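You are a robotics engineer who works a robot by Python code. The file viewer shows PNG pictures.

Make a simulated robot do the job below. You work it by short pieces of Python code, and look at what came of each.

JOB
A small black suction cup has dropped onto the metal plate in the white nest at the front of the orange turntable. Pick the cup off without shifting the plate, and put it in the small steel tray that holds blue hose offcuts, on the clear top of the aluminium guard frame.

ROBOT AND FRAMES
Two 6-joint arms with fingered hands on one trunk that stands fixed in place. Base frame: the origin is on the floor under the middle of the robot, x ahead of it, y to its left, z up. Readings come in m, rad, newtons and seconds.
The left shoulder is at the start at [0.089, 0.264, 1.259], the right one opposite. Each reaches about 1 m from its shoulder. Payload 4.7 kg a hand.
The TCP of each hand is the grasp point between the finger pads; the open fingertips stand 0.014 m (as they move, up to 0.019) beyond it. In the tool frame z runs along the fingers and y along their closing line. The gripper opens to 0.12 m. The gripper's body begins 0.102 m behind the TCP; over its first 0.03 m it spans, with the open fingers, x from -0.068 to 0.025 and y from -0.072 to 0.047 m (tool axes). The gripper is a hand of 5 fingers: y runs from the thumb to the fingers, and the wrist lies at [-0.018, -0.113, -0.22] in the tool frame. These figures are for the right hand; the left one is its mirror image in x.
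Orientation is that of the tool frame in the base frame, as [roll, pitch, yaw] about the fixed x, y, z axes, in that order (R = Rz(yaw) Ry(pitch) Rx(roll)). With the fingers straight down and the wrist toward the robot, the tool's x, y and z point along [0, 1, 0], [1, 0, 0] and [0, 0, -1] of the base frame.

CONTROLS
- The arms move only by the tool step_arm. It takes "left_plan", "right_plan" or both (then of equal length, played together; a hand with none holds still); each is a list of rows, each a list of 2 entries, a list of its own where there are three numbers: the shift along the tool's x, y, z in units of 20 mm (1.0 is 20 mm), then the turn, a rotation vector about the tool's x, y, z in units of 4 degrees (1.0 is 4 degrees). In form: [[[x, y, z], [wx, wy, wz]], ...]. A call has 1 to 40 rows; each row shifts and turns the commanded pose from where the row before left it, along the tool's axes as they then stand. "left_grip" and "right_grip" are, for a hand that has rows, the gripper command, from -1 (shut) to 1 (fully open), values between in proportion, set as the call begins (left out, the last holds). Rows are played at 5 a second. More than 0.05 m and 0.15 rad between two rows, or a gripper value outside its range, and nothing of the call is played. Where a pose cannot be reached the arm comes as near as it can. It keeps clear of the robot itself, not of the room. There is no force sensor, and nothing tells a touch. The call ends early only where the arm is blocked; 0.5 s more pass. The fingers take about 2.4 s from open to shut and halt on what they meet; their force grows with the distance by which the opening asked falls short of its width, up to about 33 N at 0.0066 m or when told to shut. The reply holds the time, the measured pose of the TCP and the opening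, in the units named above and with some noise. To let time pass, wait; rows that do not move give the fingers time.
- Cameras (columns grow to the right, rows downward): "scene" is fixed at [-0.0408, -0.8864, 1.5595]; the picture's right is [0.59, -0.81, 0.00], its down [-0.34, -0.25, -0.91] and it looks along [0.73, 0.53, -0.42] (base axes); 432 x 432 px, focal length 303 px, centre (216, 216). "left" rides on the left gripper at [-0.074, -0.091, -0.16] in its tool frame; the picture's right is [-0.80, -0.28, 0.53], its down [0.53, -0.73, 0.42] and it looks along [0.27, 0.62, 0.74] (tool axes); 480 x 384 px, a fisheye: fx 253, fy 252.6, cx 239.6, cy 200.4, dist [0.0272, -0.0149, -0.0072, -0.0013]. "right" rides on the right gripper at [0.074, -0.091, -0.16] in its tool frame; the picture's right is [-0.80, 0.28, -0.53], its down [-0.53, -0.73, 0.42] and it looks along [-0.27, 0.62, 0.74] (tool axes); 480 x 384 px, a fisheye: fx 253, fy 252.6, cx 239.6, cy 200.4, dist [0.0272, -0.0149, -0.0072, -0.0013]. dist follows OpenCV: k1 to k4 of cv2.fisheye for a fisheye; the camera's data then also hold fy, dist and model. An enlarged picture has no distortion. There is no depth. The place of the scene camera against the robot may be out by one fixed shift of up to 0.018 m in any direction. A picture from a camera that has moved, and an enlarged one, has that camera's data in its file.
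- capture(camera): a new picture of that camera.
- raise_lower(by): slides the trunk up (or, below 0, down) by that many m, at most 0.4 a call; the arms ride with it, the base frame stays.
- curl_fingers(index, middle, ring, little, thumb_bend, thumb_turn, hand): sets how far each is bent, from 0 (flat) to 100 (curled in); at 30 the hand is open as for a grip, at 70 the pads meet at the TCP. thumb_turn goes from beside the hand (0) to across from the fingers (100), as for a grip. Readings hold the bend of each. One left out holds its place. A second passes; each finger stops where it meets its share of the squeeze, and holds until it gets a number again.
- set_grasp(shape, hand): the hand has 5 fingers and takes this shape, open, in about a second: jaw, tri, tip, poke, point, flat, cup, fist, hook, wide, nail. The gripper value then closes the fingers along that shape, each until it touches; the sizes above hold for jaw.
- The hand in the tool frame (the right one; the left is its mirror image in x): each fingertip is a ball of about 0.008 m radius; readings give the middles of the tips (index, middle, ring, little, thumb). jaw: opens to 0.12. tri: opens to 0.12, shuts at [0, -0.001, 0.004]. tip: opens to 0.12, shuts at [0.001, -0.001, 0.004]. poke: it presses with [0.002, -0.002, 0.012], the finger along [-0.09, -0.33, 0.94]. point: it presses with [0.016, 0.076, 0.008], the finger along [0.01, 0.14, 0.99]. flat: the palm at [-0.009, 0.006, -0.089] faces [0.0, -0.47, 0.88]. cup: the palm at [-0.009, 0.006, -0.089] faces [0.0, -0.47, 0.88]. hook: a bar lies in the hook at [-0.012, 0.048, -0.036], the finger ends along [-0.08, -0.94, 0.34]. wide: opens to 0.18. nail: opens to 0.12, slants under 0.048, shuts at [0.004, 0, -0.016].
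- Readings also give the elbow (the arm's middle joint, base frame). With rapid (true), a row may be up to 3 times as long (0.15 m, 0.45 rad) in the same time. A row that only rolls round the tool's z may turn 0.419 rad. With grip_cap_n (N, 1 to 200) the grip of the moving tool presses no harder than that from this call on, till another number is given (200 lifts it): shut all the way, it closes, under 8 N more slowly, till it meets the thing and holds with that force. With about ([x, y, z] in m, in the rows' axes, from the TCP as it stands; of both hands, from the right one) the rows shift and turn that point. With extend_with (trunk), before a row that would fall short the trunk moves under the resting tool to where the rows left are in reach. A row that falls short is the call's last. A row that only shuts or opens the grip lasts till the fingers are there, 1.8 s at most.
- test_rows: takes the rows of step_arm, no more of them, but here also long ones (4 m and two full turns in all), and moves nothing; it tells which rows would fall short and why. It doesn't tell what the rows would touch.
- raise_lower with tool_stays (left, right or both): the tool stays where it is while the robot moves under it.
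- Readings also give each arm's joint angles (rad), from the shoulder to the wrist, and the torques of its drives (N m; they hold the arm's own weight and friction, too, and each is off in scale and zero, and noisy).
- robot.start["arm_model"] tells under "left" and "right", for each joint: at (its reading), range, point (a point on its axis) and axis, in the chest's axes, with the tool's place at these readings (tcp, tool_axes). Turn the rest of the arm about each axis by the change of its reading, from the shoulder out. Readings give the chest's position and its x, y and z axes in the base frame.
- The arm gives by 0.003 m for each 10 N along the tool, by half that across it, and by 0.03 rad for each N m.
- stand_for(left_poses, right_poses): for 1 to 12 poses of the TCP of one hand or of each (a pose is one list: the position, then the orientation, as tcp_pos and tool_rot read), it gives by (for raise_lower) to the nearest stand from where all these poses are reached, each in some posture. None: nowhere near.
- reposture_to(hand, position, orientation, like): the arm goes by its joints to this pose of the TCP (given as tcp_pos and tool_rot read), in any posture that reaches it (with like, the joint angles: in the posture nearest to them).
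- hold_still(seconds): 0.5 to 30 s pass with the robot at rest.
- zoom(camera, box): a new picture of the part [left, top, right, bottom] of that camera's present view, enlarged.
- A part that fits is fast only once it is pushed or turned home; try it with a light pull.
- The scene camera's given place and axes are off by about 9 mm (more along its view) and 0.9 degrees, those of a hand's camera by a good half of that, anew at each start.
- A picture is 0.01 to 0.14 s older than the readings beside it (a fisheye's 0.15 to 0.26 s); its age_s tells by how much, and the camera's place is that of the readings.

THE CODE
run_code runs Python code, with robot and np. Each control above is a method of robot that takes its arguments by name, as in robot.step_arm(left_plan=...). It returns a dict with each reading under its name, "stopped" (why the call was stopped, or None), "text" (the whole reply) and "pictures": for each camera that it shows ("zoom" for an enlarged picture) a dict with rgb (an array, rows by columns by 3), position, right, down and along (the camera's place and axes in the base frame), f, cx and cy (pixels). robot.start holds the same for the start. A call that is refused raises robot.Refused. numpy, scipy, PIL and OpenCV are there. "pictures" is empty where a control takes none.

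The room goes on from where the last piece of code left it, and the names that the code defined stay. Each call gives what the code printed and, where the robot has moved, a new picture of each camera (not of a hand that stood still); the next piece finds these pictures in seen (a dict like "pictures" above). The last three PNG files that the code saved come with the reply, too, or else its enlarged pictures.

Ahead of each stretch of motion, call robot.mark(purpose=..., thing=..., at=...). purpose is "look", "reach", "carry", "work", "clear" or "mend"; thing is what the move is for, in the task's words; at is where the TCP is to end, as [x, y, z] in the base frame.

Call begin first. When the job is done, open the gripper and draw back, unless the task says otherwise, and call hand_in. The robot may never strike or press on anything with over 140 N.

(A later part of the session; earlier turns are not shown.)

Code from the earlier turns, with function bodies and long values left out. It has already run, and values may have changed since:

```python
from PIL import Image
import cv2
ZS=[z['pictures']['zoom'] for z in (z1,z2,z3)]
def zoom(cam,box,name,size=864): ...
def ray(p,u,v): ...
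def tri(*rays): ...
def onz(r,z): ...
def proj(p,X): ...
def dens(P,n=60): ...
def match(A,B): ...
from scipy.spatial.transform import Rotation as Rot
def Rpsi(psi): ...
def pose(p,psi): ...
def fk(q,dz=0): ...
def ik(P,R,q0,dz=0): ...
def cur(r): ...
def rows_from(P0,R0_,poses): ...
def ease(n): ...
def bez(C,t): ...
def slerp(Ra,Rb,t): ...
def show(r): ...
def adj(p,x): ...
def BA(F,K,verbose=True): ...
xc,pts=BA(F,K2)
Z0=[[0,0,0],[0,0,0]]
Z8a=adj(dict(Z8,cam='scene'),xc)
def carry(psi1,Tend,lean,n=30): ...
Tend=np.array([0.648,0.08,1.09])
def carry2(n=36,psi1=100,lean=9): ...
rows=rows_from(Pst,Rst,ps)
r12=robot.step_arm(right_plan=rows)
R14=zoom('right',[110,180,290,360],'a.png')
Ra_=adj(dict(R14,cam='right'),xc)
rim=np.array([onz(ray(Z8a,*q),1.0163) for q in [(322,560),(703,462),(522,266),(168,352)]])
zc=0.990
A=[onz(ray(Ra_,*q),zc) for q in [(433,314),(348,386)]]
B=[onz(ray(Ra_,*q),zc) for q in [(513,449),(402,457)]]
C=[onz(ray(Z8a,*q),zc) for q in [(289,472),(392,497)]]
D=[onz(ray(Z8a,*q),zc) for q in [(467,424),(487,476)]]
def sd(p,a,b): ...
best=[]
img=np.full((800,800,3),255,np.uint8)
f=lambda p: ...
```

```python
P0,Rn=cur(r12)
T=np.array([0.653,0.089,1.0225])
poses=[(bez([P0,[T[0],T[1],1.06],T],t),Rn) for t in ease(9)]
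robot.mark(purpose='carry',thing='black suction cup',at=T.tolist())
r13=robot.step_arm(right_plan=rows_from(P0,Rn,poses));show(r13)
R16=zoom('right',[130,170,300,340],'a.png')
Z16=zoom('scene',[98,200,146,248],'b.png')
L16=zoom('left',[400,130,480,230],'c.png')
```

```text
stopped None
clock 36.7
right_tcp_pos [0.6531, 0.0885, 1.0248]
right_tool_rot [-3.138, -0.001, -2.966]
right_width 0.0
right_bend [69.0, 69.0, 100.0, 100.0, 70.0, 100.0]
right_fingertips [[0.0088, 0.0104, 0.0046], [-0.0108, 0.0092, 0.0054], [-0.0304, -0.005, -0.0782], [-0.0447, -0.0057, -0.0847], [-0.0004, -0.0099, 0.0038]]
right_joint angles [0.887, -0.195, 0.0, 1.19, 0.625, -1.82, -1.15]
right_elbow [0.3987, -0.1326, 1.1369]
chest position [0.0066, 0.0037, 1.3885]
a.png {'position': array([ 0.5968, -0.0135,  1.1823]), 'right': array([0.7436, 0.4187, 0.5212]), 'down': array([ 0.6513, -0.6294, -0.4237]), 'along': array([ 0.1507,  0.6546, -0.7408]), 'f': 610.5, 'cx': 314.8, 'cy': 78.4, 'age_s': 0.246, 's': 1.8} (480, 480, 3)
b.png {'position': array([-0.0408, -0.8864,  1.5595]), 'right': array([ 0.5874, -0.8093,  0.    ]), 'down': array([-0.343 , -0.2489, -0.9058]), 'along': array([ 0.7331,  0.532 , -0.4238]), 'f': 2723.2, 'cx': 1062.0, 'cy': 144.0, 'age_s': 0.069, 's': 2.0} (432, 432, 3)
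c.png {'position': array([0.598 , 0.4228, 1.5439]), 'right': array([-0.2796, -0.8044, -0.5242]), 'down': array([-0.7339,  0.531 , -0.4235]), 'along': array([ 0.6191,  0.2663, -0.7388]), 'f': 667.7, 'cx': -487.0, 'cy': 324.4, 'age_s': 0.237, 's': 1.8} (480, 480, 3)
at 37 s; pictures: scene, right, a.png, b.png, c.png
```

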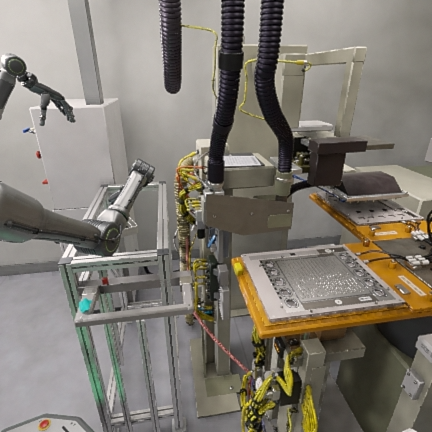

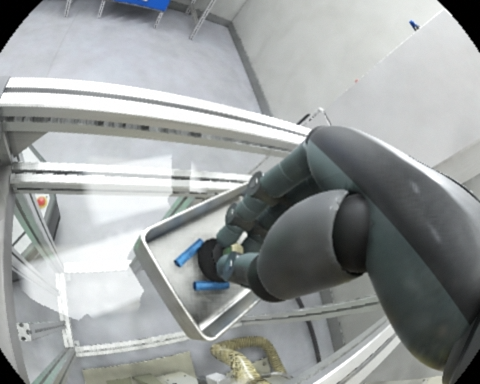

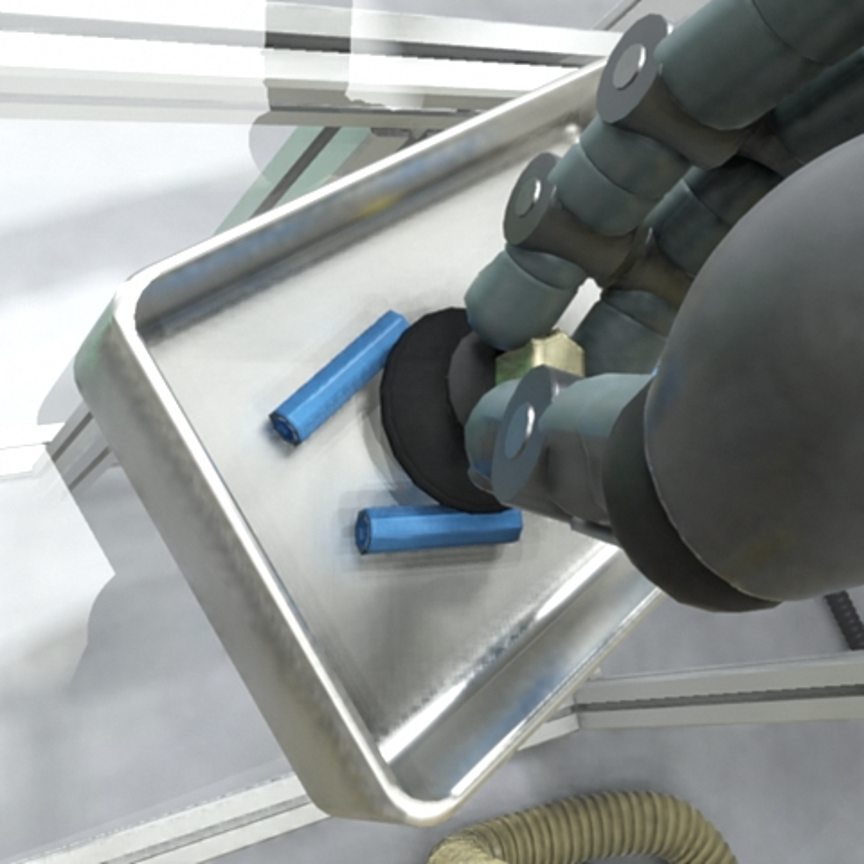

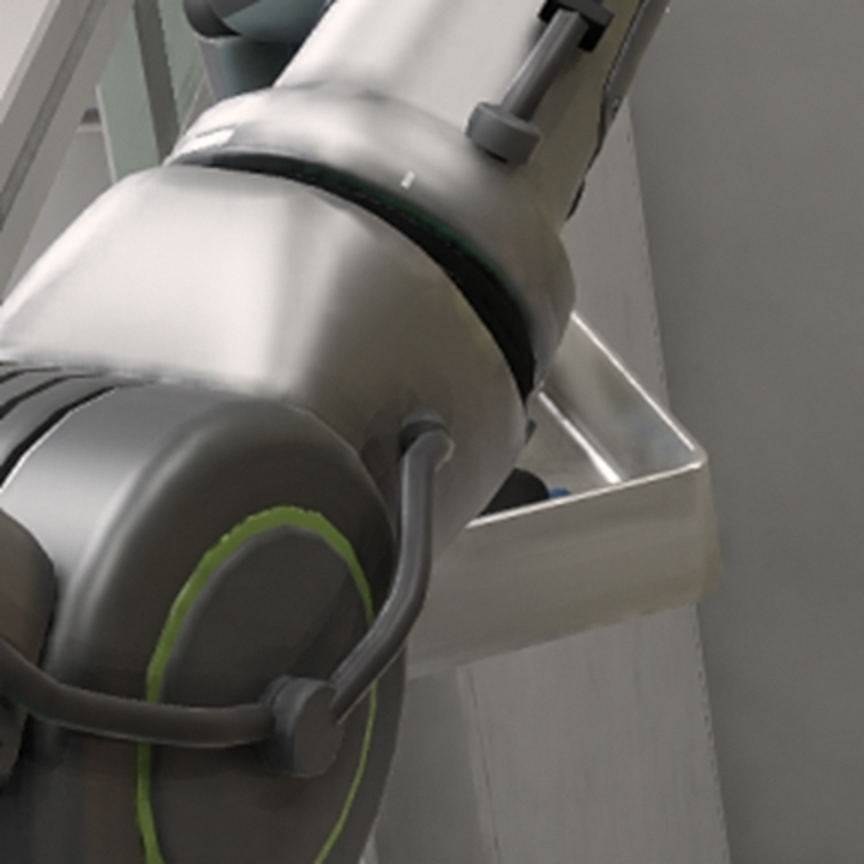

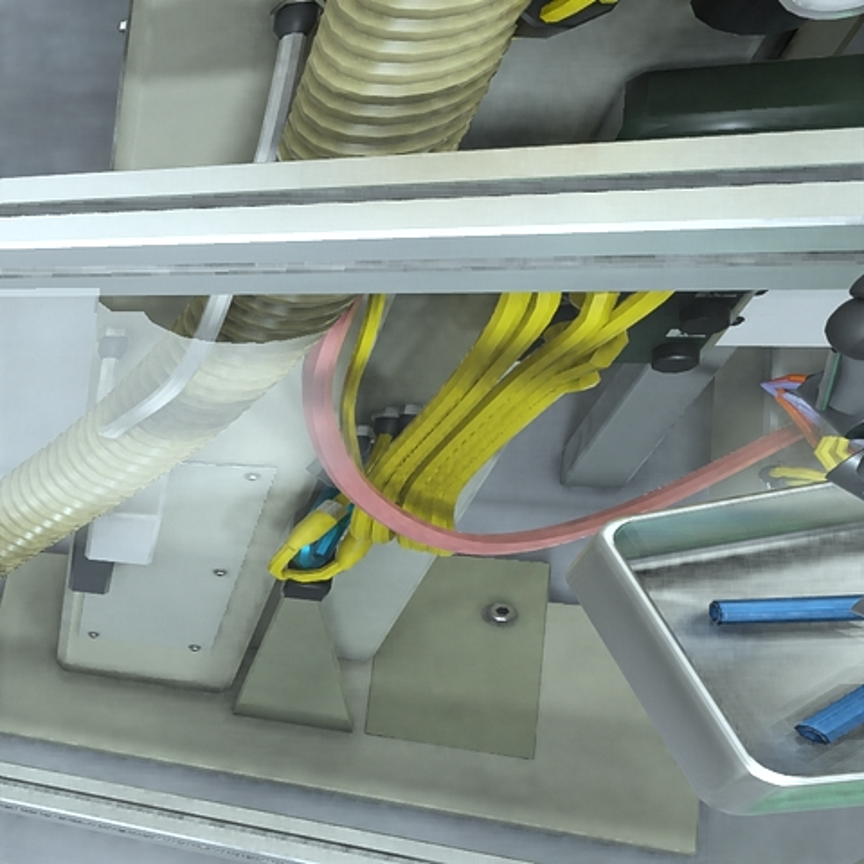

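```python
robot.mark(purpose='carry',thing='black suction cup',at=[0.653,0.0885,1.022])
r=robot.step_arm(right_plan=[[[0,0,0.13],[0,0,0]]])
robot.mark(purpose='clear',thing='black suction cup',at=[0.653,0.0885,1.022])
r14=robot.step_arm(right_plan=[Z0],right_grip=-0.55);show(r14)
R17=zoom('right',[130,170,300,340],'a.png')
P0,Rn=cur(r14)
Tb=np.array([0.645,0.05,1.14])
def back(n=10):
    out=[]
    for t in ease(n):
        p=bez([P0,P0+[0,0,0.10],Tb],t)
        h=np.arctan2(p[1]+0.264,p[0]-0.089)
        out.append((p,Rot.from_rotvec(np.radians(12)*t**2*np.array([np.sin(h),-np.cos(h),0]))*Rn))
    return out
rows=rows_from(P0,Rn,back())
print(robot.test_rows(right_plan=rows)['text'])
```

```text
stopped None
clock 39.1
right_tcp_pos [0.6533, 0.0872, 1.0187]
right_tool_rot [-3.138, -0.003, -2.966]
right_width 0.0274
right_bend [61.0, 61.0, 96.0, 96.0, 61.0, 100.0]
right_fingertips [[0.0105, 0.0228, 0.0049], [-0.0105, 0.0222, 0.0053], [-0.0298, -0.0088, -0.0675], [-0.0427, -0.01, -0.0742], [0.0005, -0.0233, 0.0036]]
right_joint angles [0.881, -0.197, 0.0, 1.187, 0.621, -1.817, -1.155]
right_elbow [0.3963, -0.1353, 1.1309]
chest position [0.0063, 0.0027, 1.3877]
a.png {'position': array([ 0.5964, -0.0141,  1.1786]), 'right': array([0.7441, 0.4176, 0.5214]), 'down': array([ 0.6504, -0.6309, -0.423 ]), 'along': array([ 0.1523,  0.6539, -0.7411]), 'f': 610.5, 'cx': 314.8, 'cy': 78.4, 'age_s': 0.228, 's': 1.8} (480, 480, 3)
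every row is in reach
right fingertips at the last pose, as now bent (base frame): [[0.632, 0.071, 1.135], [0.652, 0.075, 1.139], [0.663, 0.041, 1.212], [0.675, 0.041, 1.221], [0.65, 0.029, 1.135]]
at 39 s; pictures: scene, right, a.png
```

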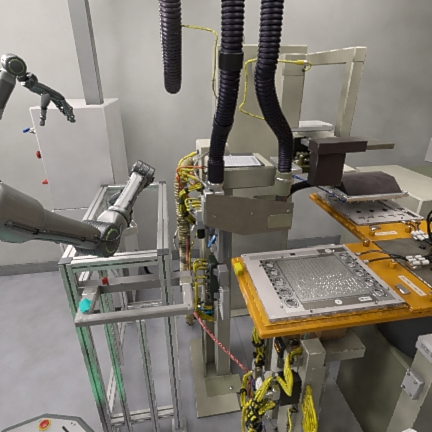

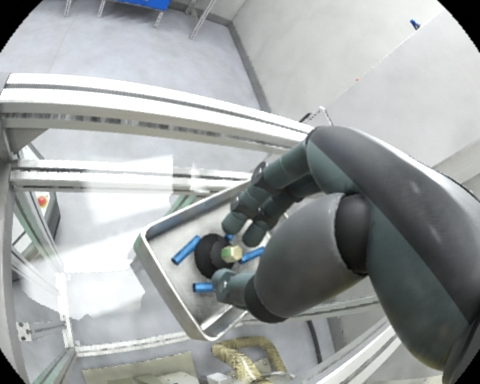

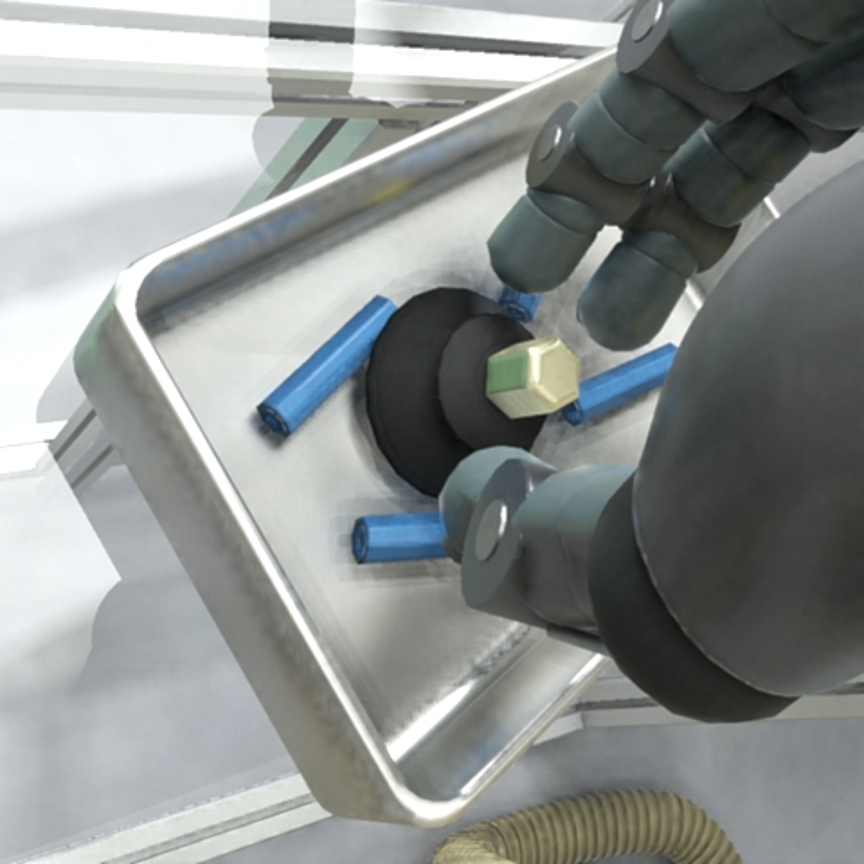

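```python
Tb=np.array([0.63,-0.02,1.15])
P1=P0+[0,0,0.04]
ps=[]
for t in ease(8):
    p=bez([P1,P1+[0,-0.01,0.07],Tb],t)
    h=np.arctan2(p[1]+0.264,p[0]-0.089)
    ps.append((p,Rot.from_rotvec(np.radians(18)*t*np.array([np.sin(h),-np.cos(h),0]))*Rot.from_euler('z',-15*t,degrees=True)*Rn))
up=rows_from(P0,Rn,[(P0+[0,0,z],Rn) for z in (0.008,0.024,0.04)])
rows=rows_from(P1,Rn,ps)
t=robot.test_rows(right_plan=up+rows)['text'];print(t)
if t.startswith('every'):
    robot.mark(purpose='clear',thing='black suction cup',at=Tb.tolist())
    robot.step_arm(right_plan=up)
    r15=robot.step_arm(right_plan=rows,right_grip=1);show(r15)
    pc=robot.capture(camera='right')['pictures']['right']
    u=proj(pc,[0.653,0.089,1.0]);print(u)
    R18=zoom('right',[int(u[0]-65),int(u[1]-65),int(u[0]+65),int(u[1]+65)],'a.png')
    Z17=zoom('scene',[98,200,146,248],'b.png')
    Z18=zoom('scene',[272,250,344,322],'c.png')
    b=cv2.cvtColor(Z18['rgb'],cv2.COLOR_RGB2GRAY).astype(np.float32);a=cv2.cvtColor(ZS[0]['rgb'],cv2.COLOR_RGB2GRAY).astype(np.float32)
    print(cv2.phaseCorrelate(a[220:380,20:170],b[220:380,20:170]),cv2.phaseCorrelate(a[280:345,360:432],b[280:345,360:432]))
```

```text
every row is in reach
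right fingertips at the last pose, as now bent (base frame): [[0.623, 0.004, 1.146], [0.643, 0.002, 1.152], [0.639, -0.039, 1.222], [0.65, -0.043, 1.231], [0.63, -0.041, 1.143]]
stopped None
clock 42.4
right_tcp_pos [0.6289, -0.0185, 1.1517]
right_tool_rot [2.984, 0.267, 3.034]
right_width 0.1147
right_bend [31.0, 30.0, 95.0, 96.0, 31.0, 97.0]
right_fingertips [[0.0102, 0.0676, 0.0043], [-0.0097, 0.0679, 0.0043], [-0.0294, -0.0083, -0.0667], [-0.0436, -0.0092, -0.0726], [0.0, -0.0689, 0.0023]]
right_joint angles [0.742, -0.016, 0.0, 1.894, 0.785, -1.906, -0.813]
right_elbow [0.3818, -0.2212, 1.0903]
chest position [0.0067, 0.0035, 1.3884]
[183.098  223.8016]
a.png {'position': array([ 0.5073, -0.1214,  1.2689]), 'right': array([0.6453, 0.1264, 0.7534]), 'down': array([ 0.5809, -0.7217, -0.3764]), 'along': array([ 0.4963,  0.6805, -0.5391]), 'f': 834.1, 'cx': 450.8, 'cy': 153.3, 'age_s': 0.236, 's': 1.8} (480, 480, 3)
b.png {'position': array([-0.0408, -0.8864,  1.5595]), 'right': array([ 0.5874, -0.8093,  0.    ]), 'down': array([-0.343 , -0.2489, -0.9058]), 'along': array([ 0.7331,  0.532 , -0.4238]), 'f': 2723.2, 'cx': 1062.0, 'cy': 144.0, 'age_s': 0.092, 's': 2.0} (432, 432, 3)
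c.png {'position': array([-0.0408, -0.8864,  1.5595]), 'right': array([ 0.5874, -0.8093,  0.    ]), 'down': array([-0.343 , -0.2489, -0.9058]), 'along': array([ 0.7331,  0.532 , -0.4238]), 'f': 1815.4, 'cx': -336.0, 'cy': -204.0, 'age_s': 0.092, 's': 2.0} (432, 432, 3)
((-0.10076963965279617, -0.12007146512458178), 0.9703126726150513) ((-0.18552576494028017, 0.00942037836102827), 0.9691219200138692)
at 42 s; pictures: scene, right, a.png, b.png, c.png
```

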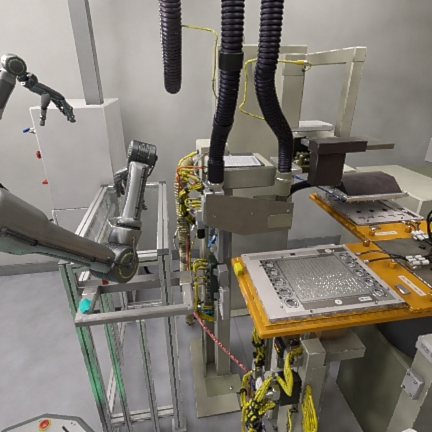

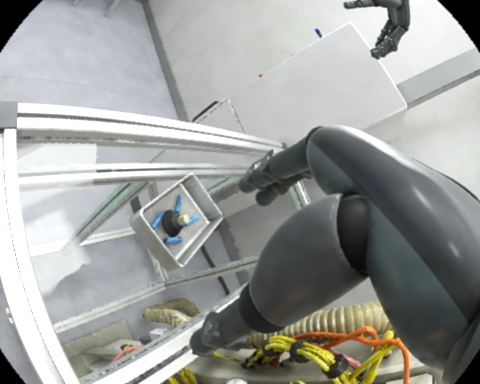

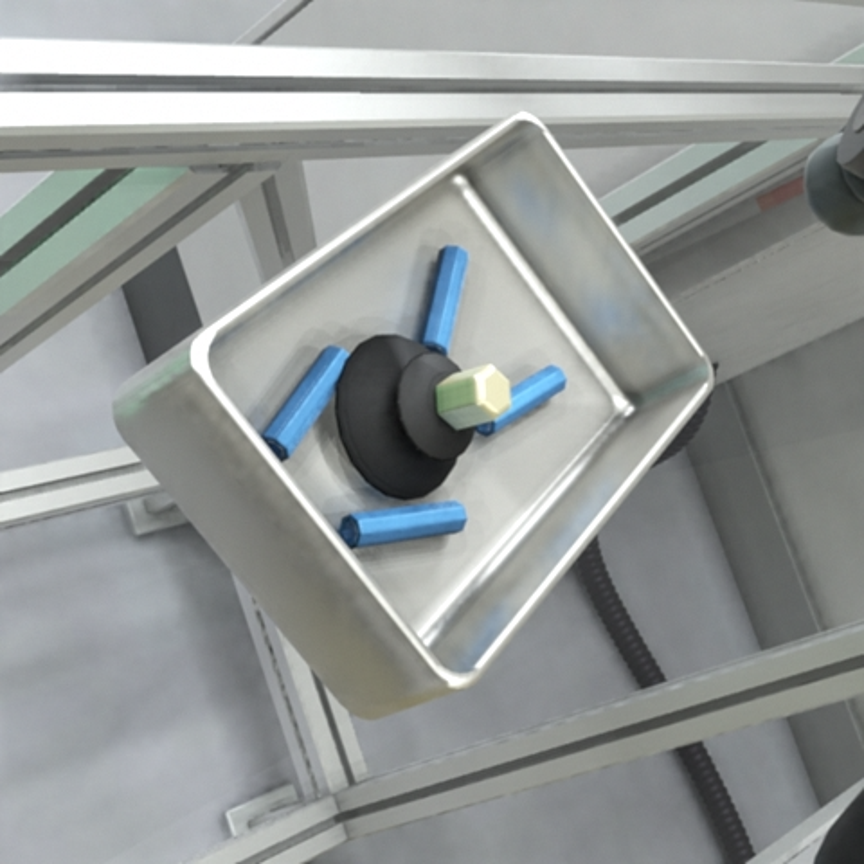

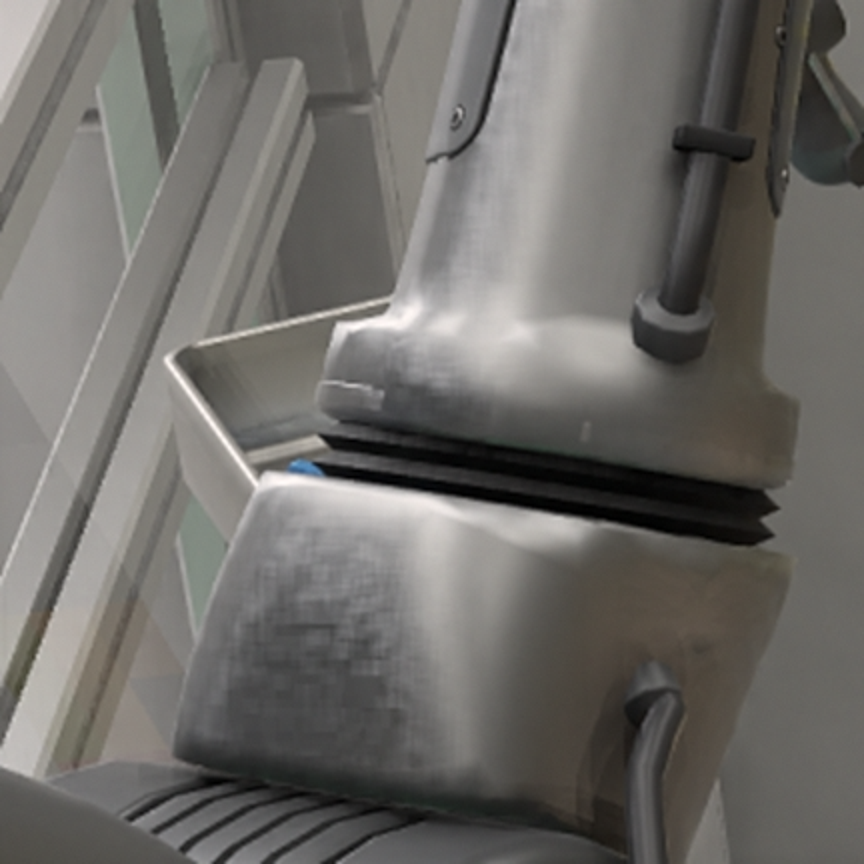

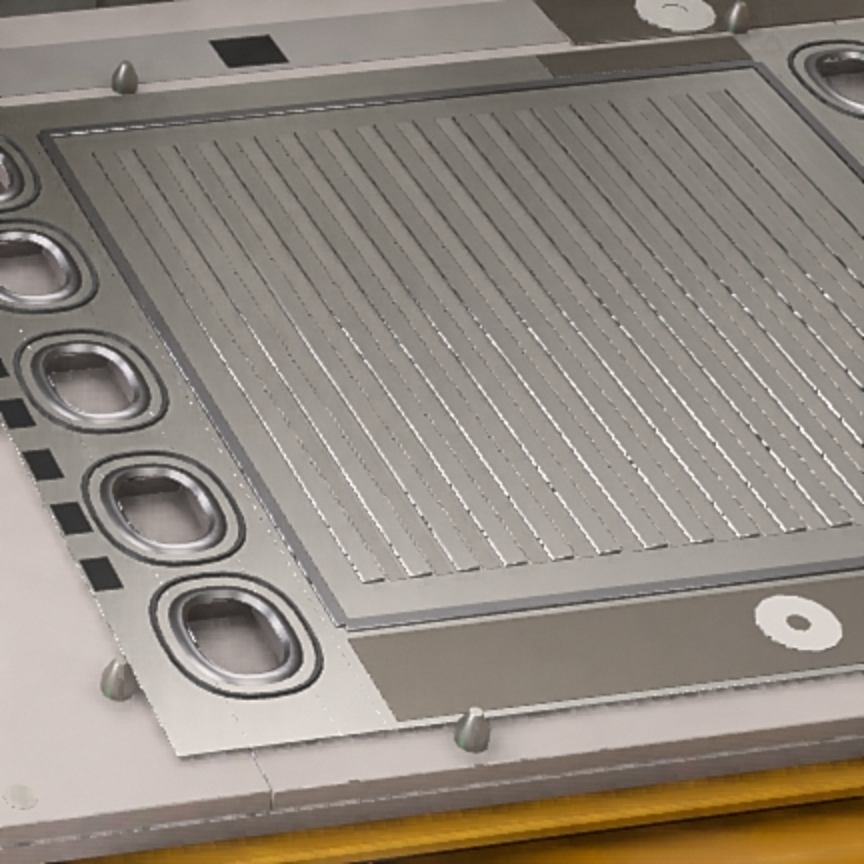

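Request:
hand_in()

```text
Handed in.
```

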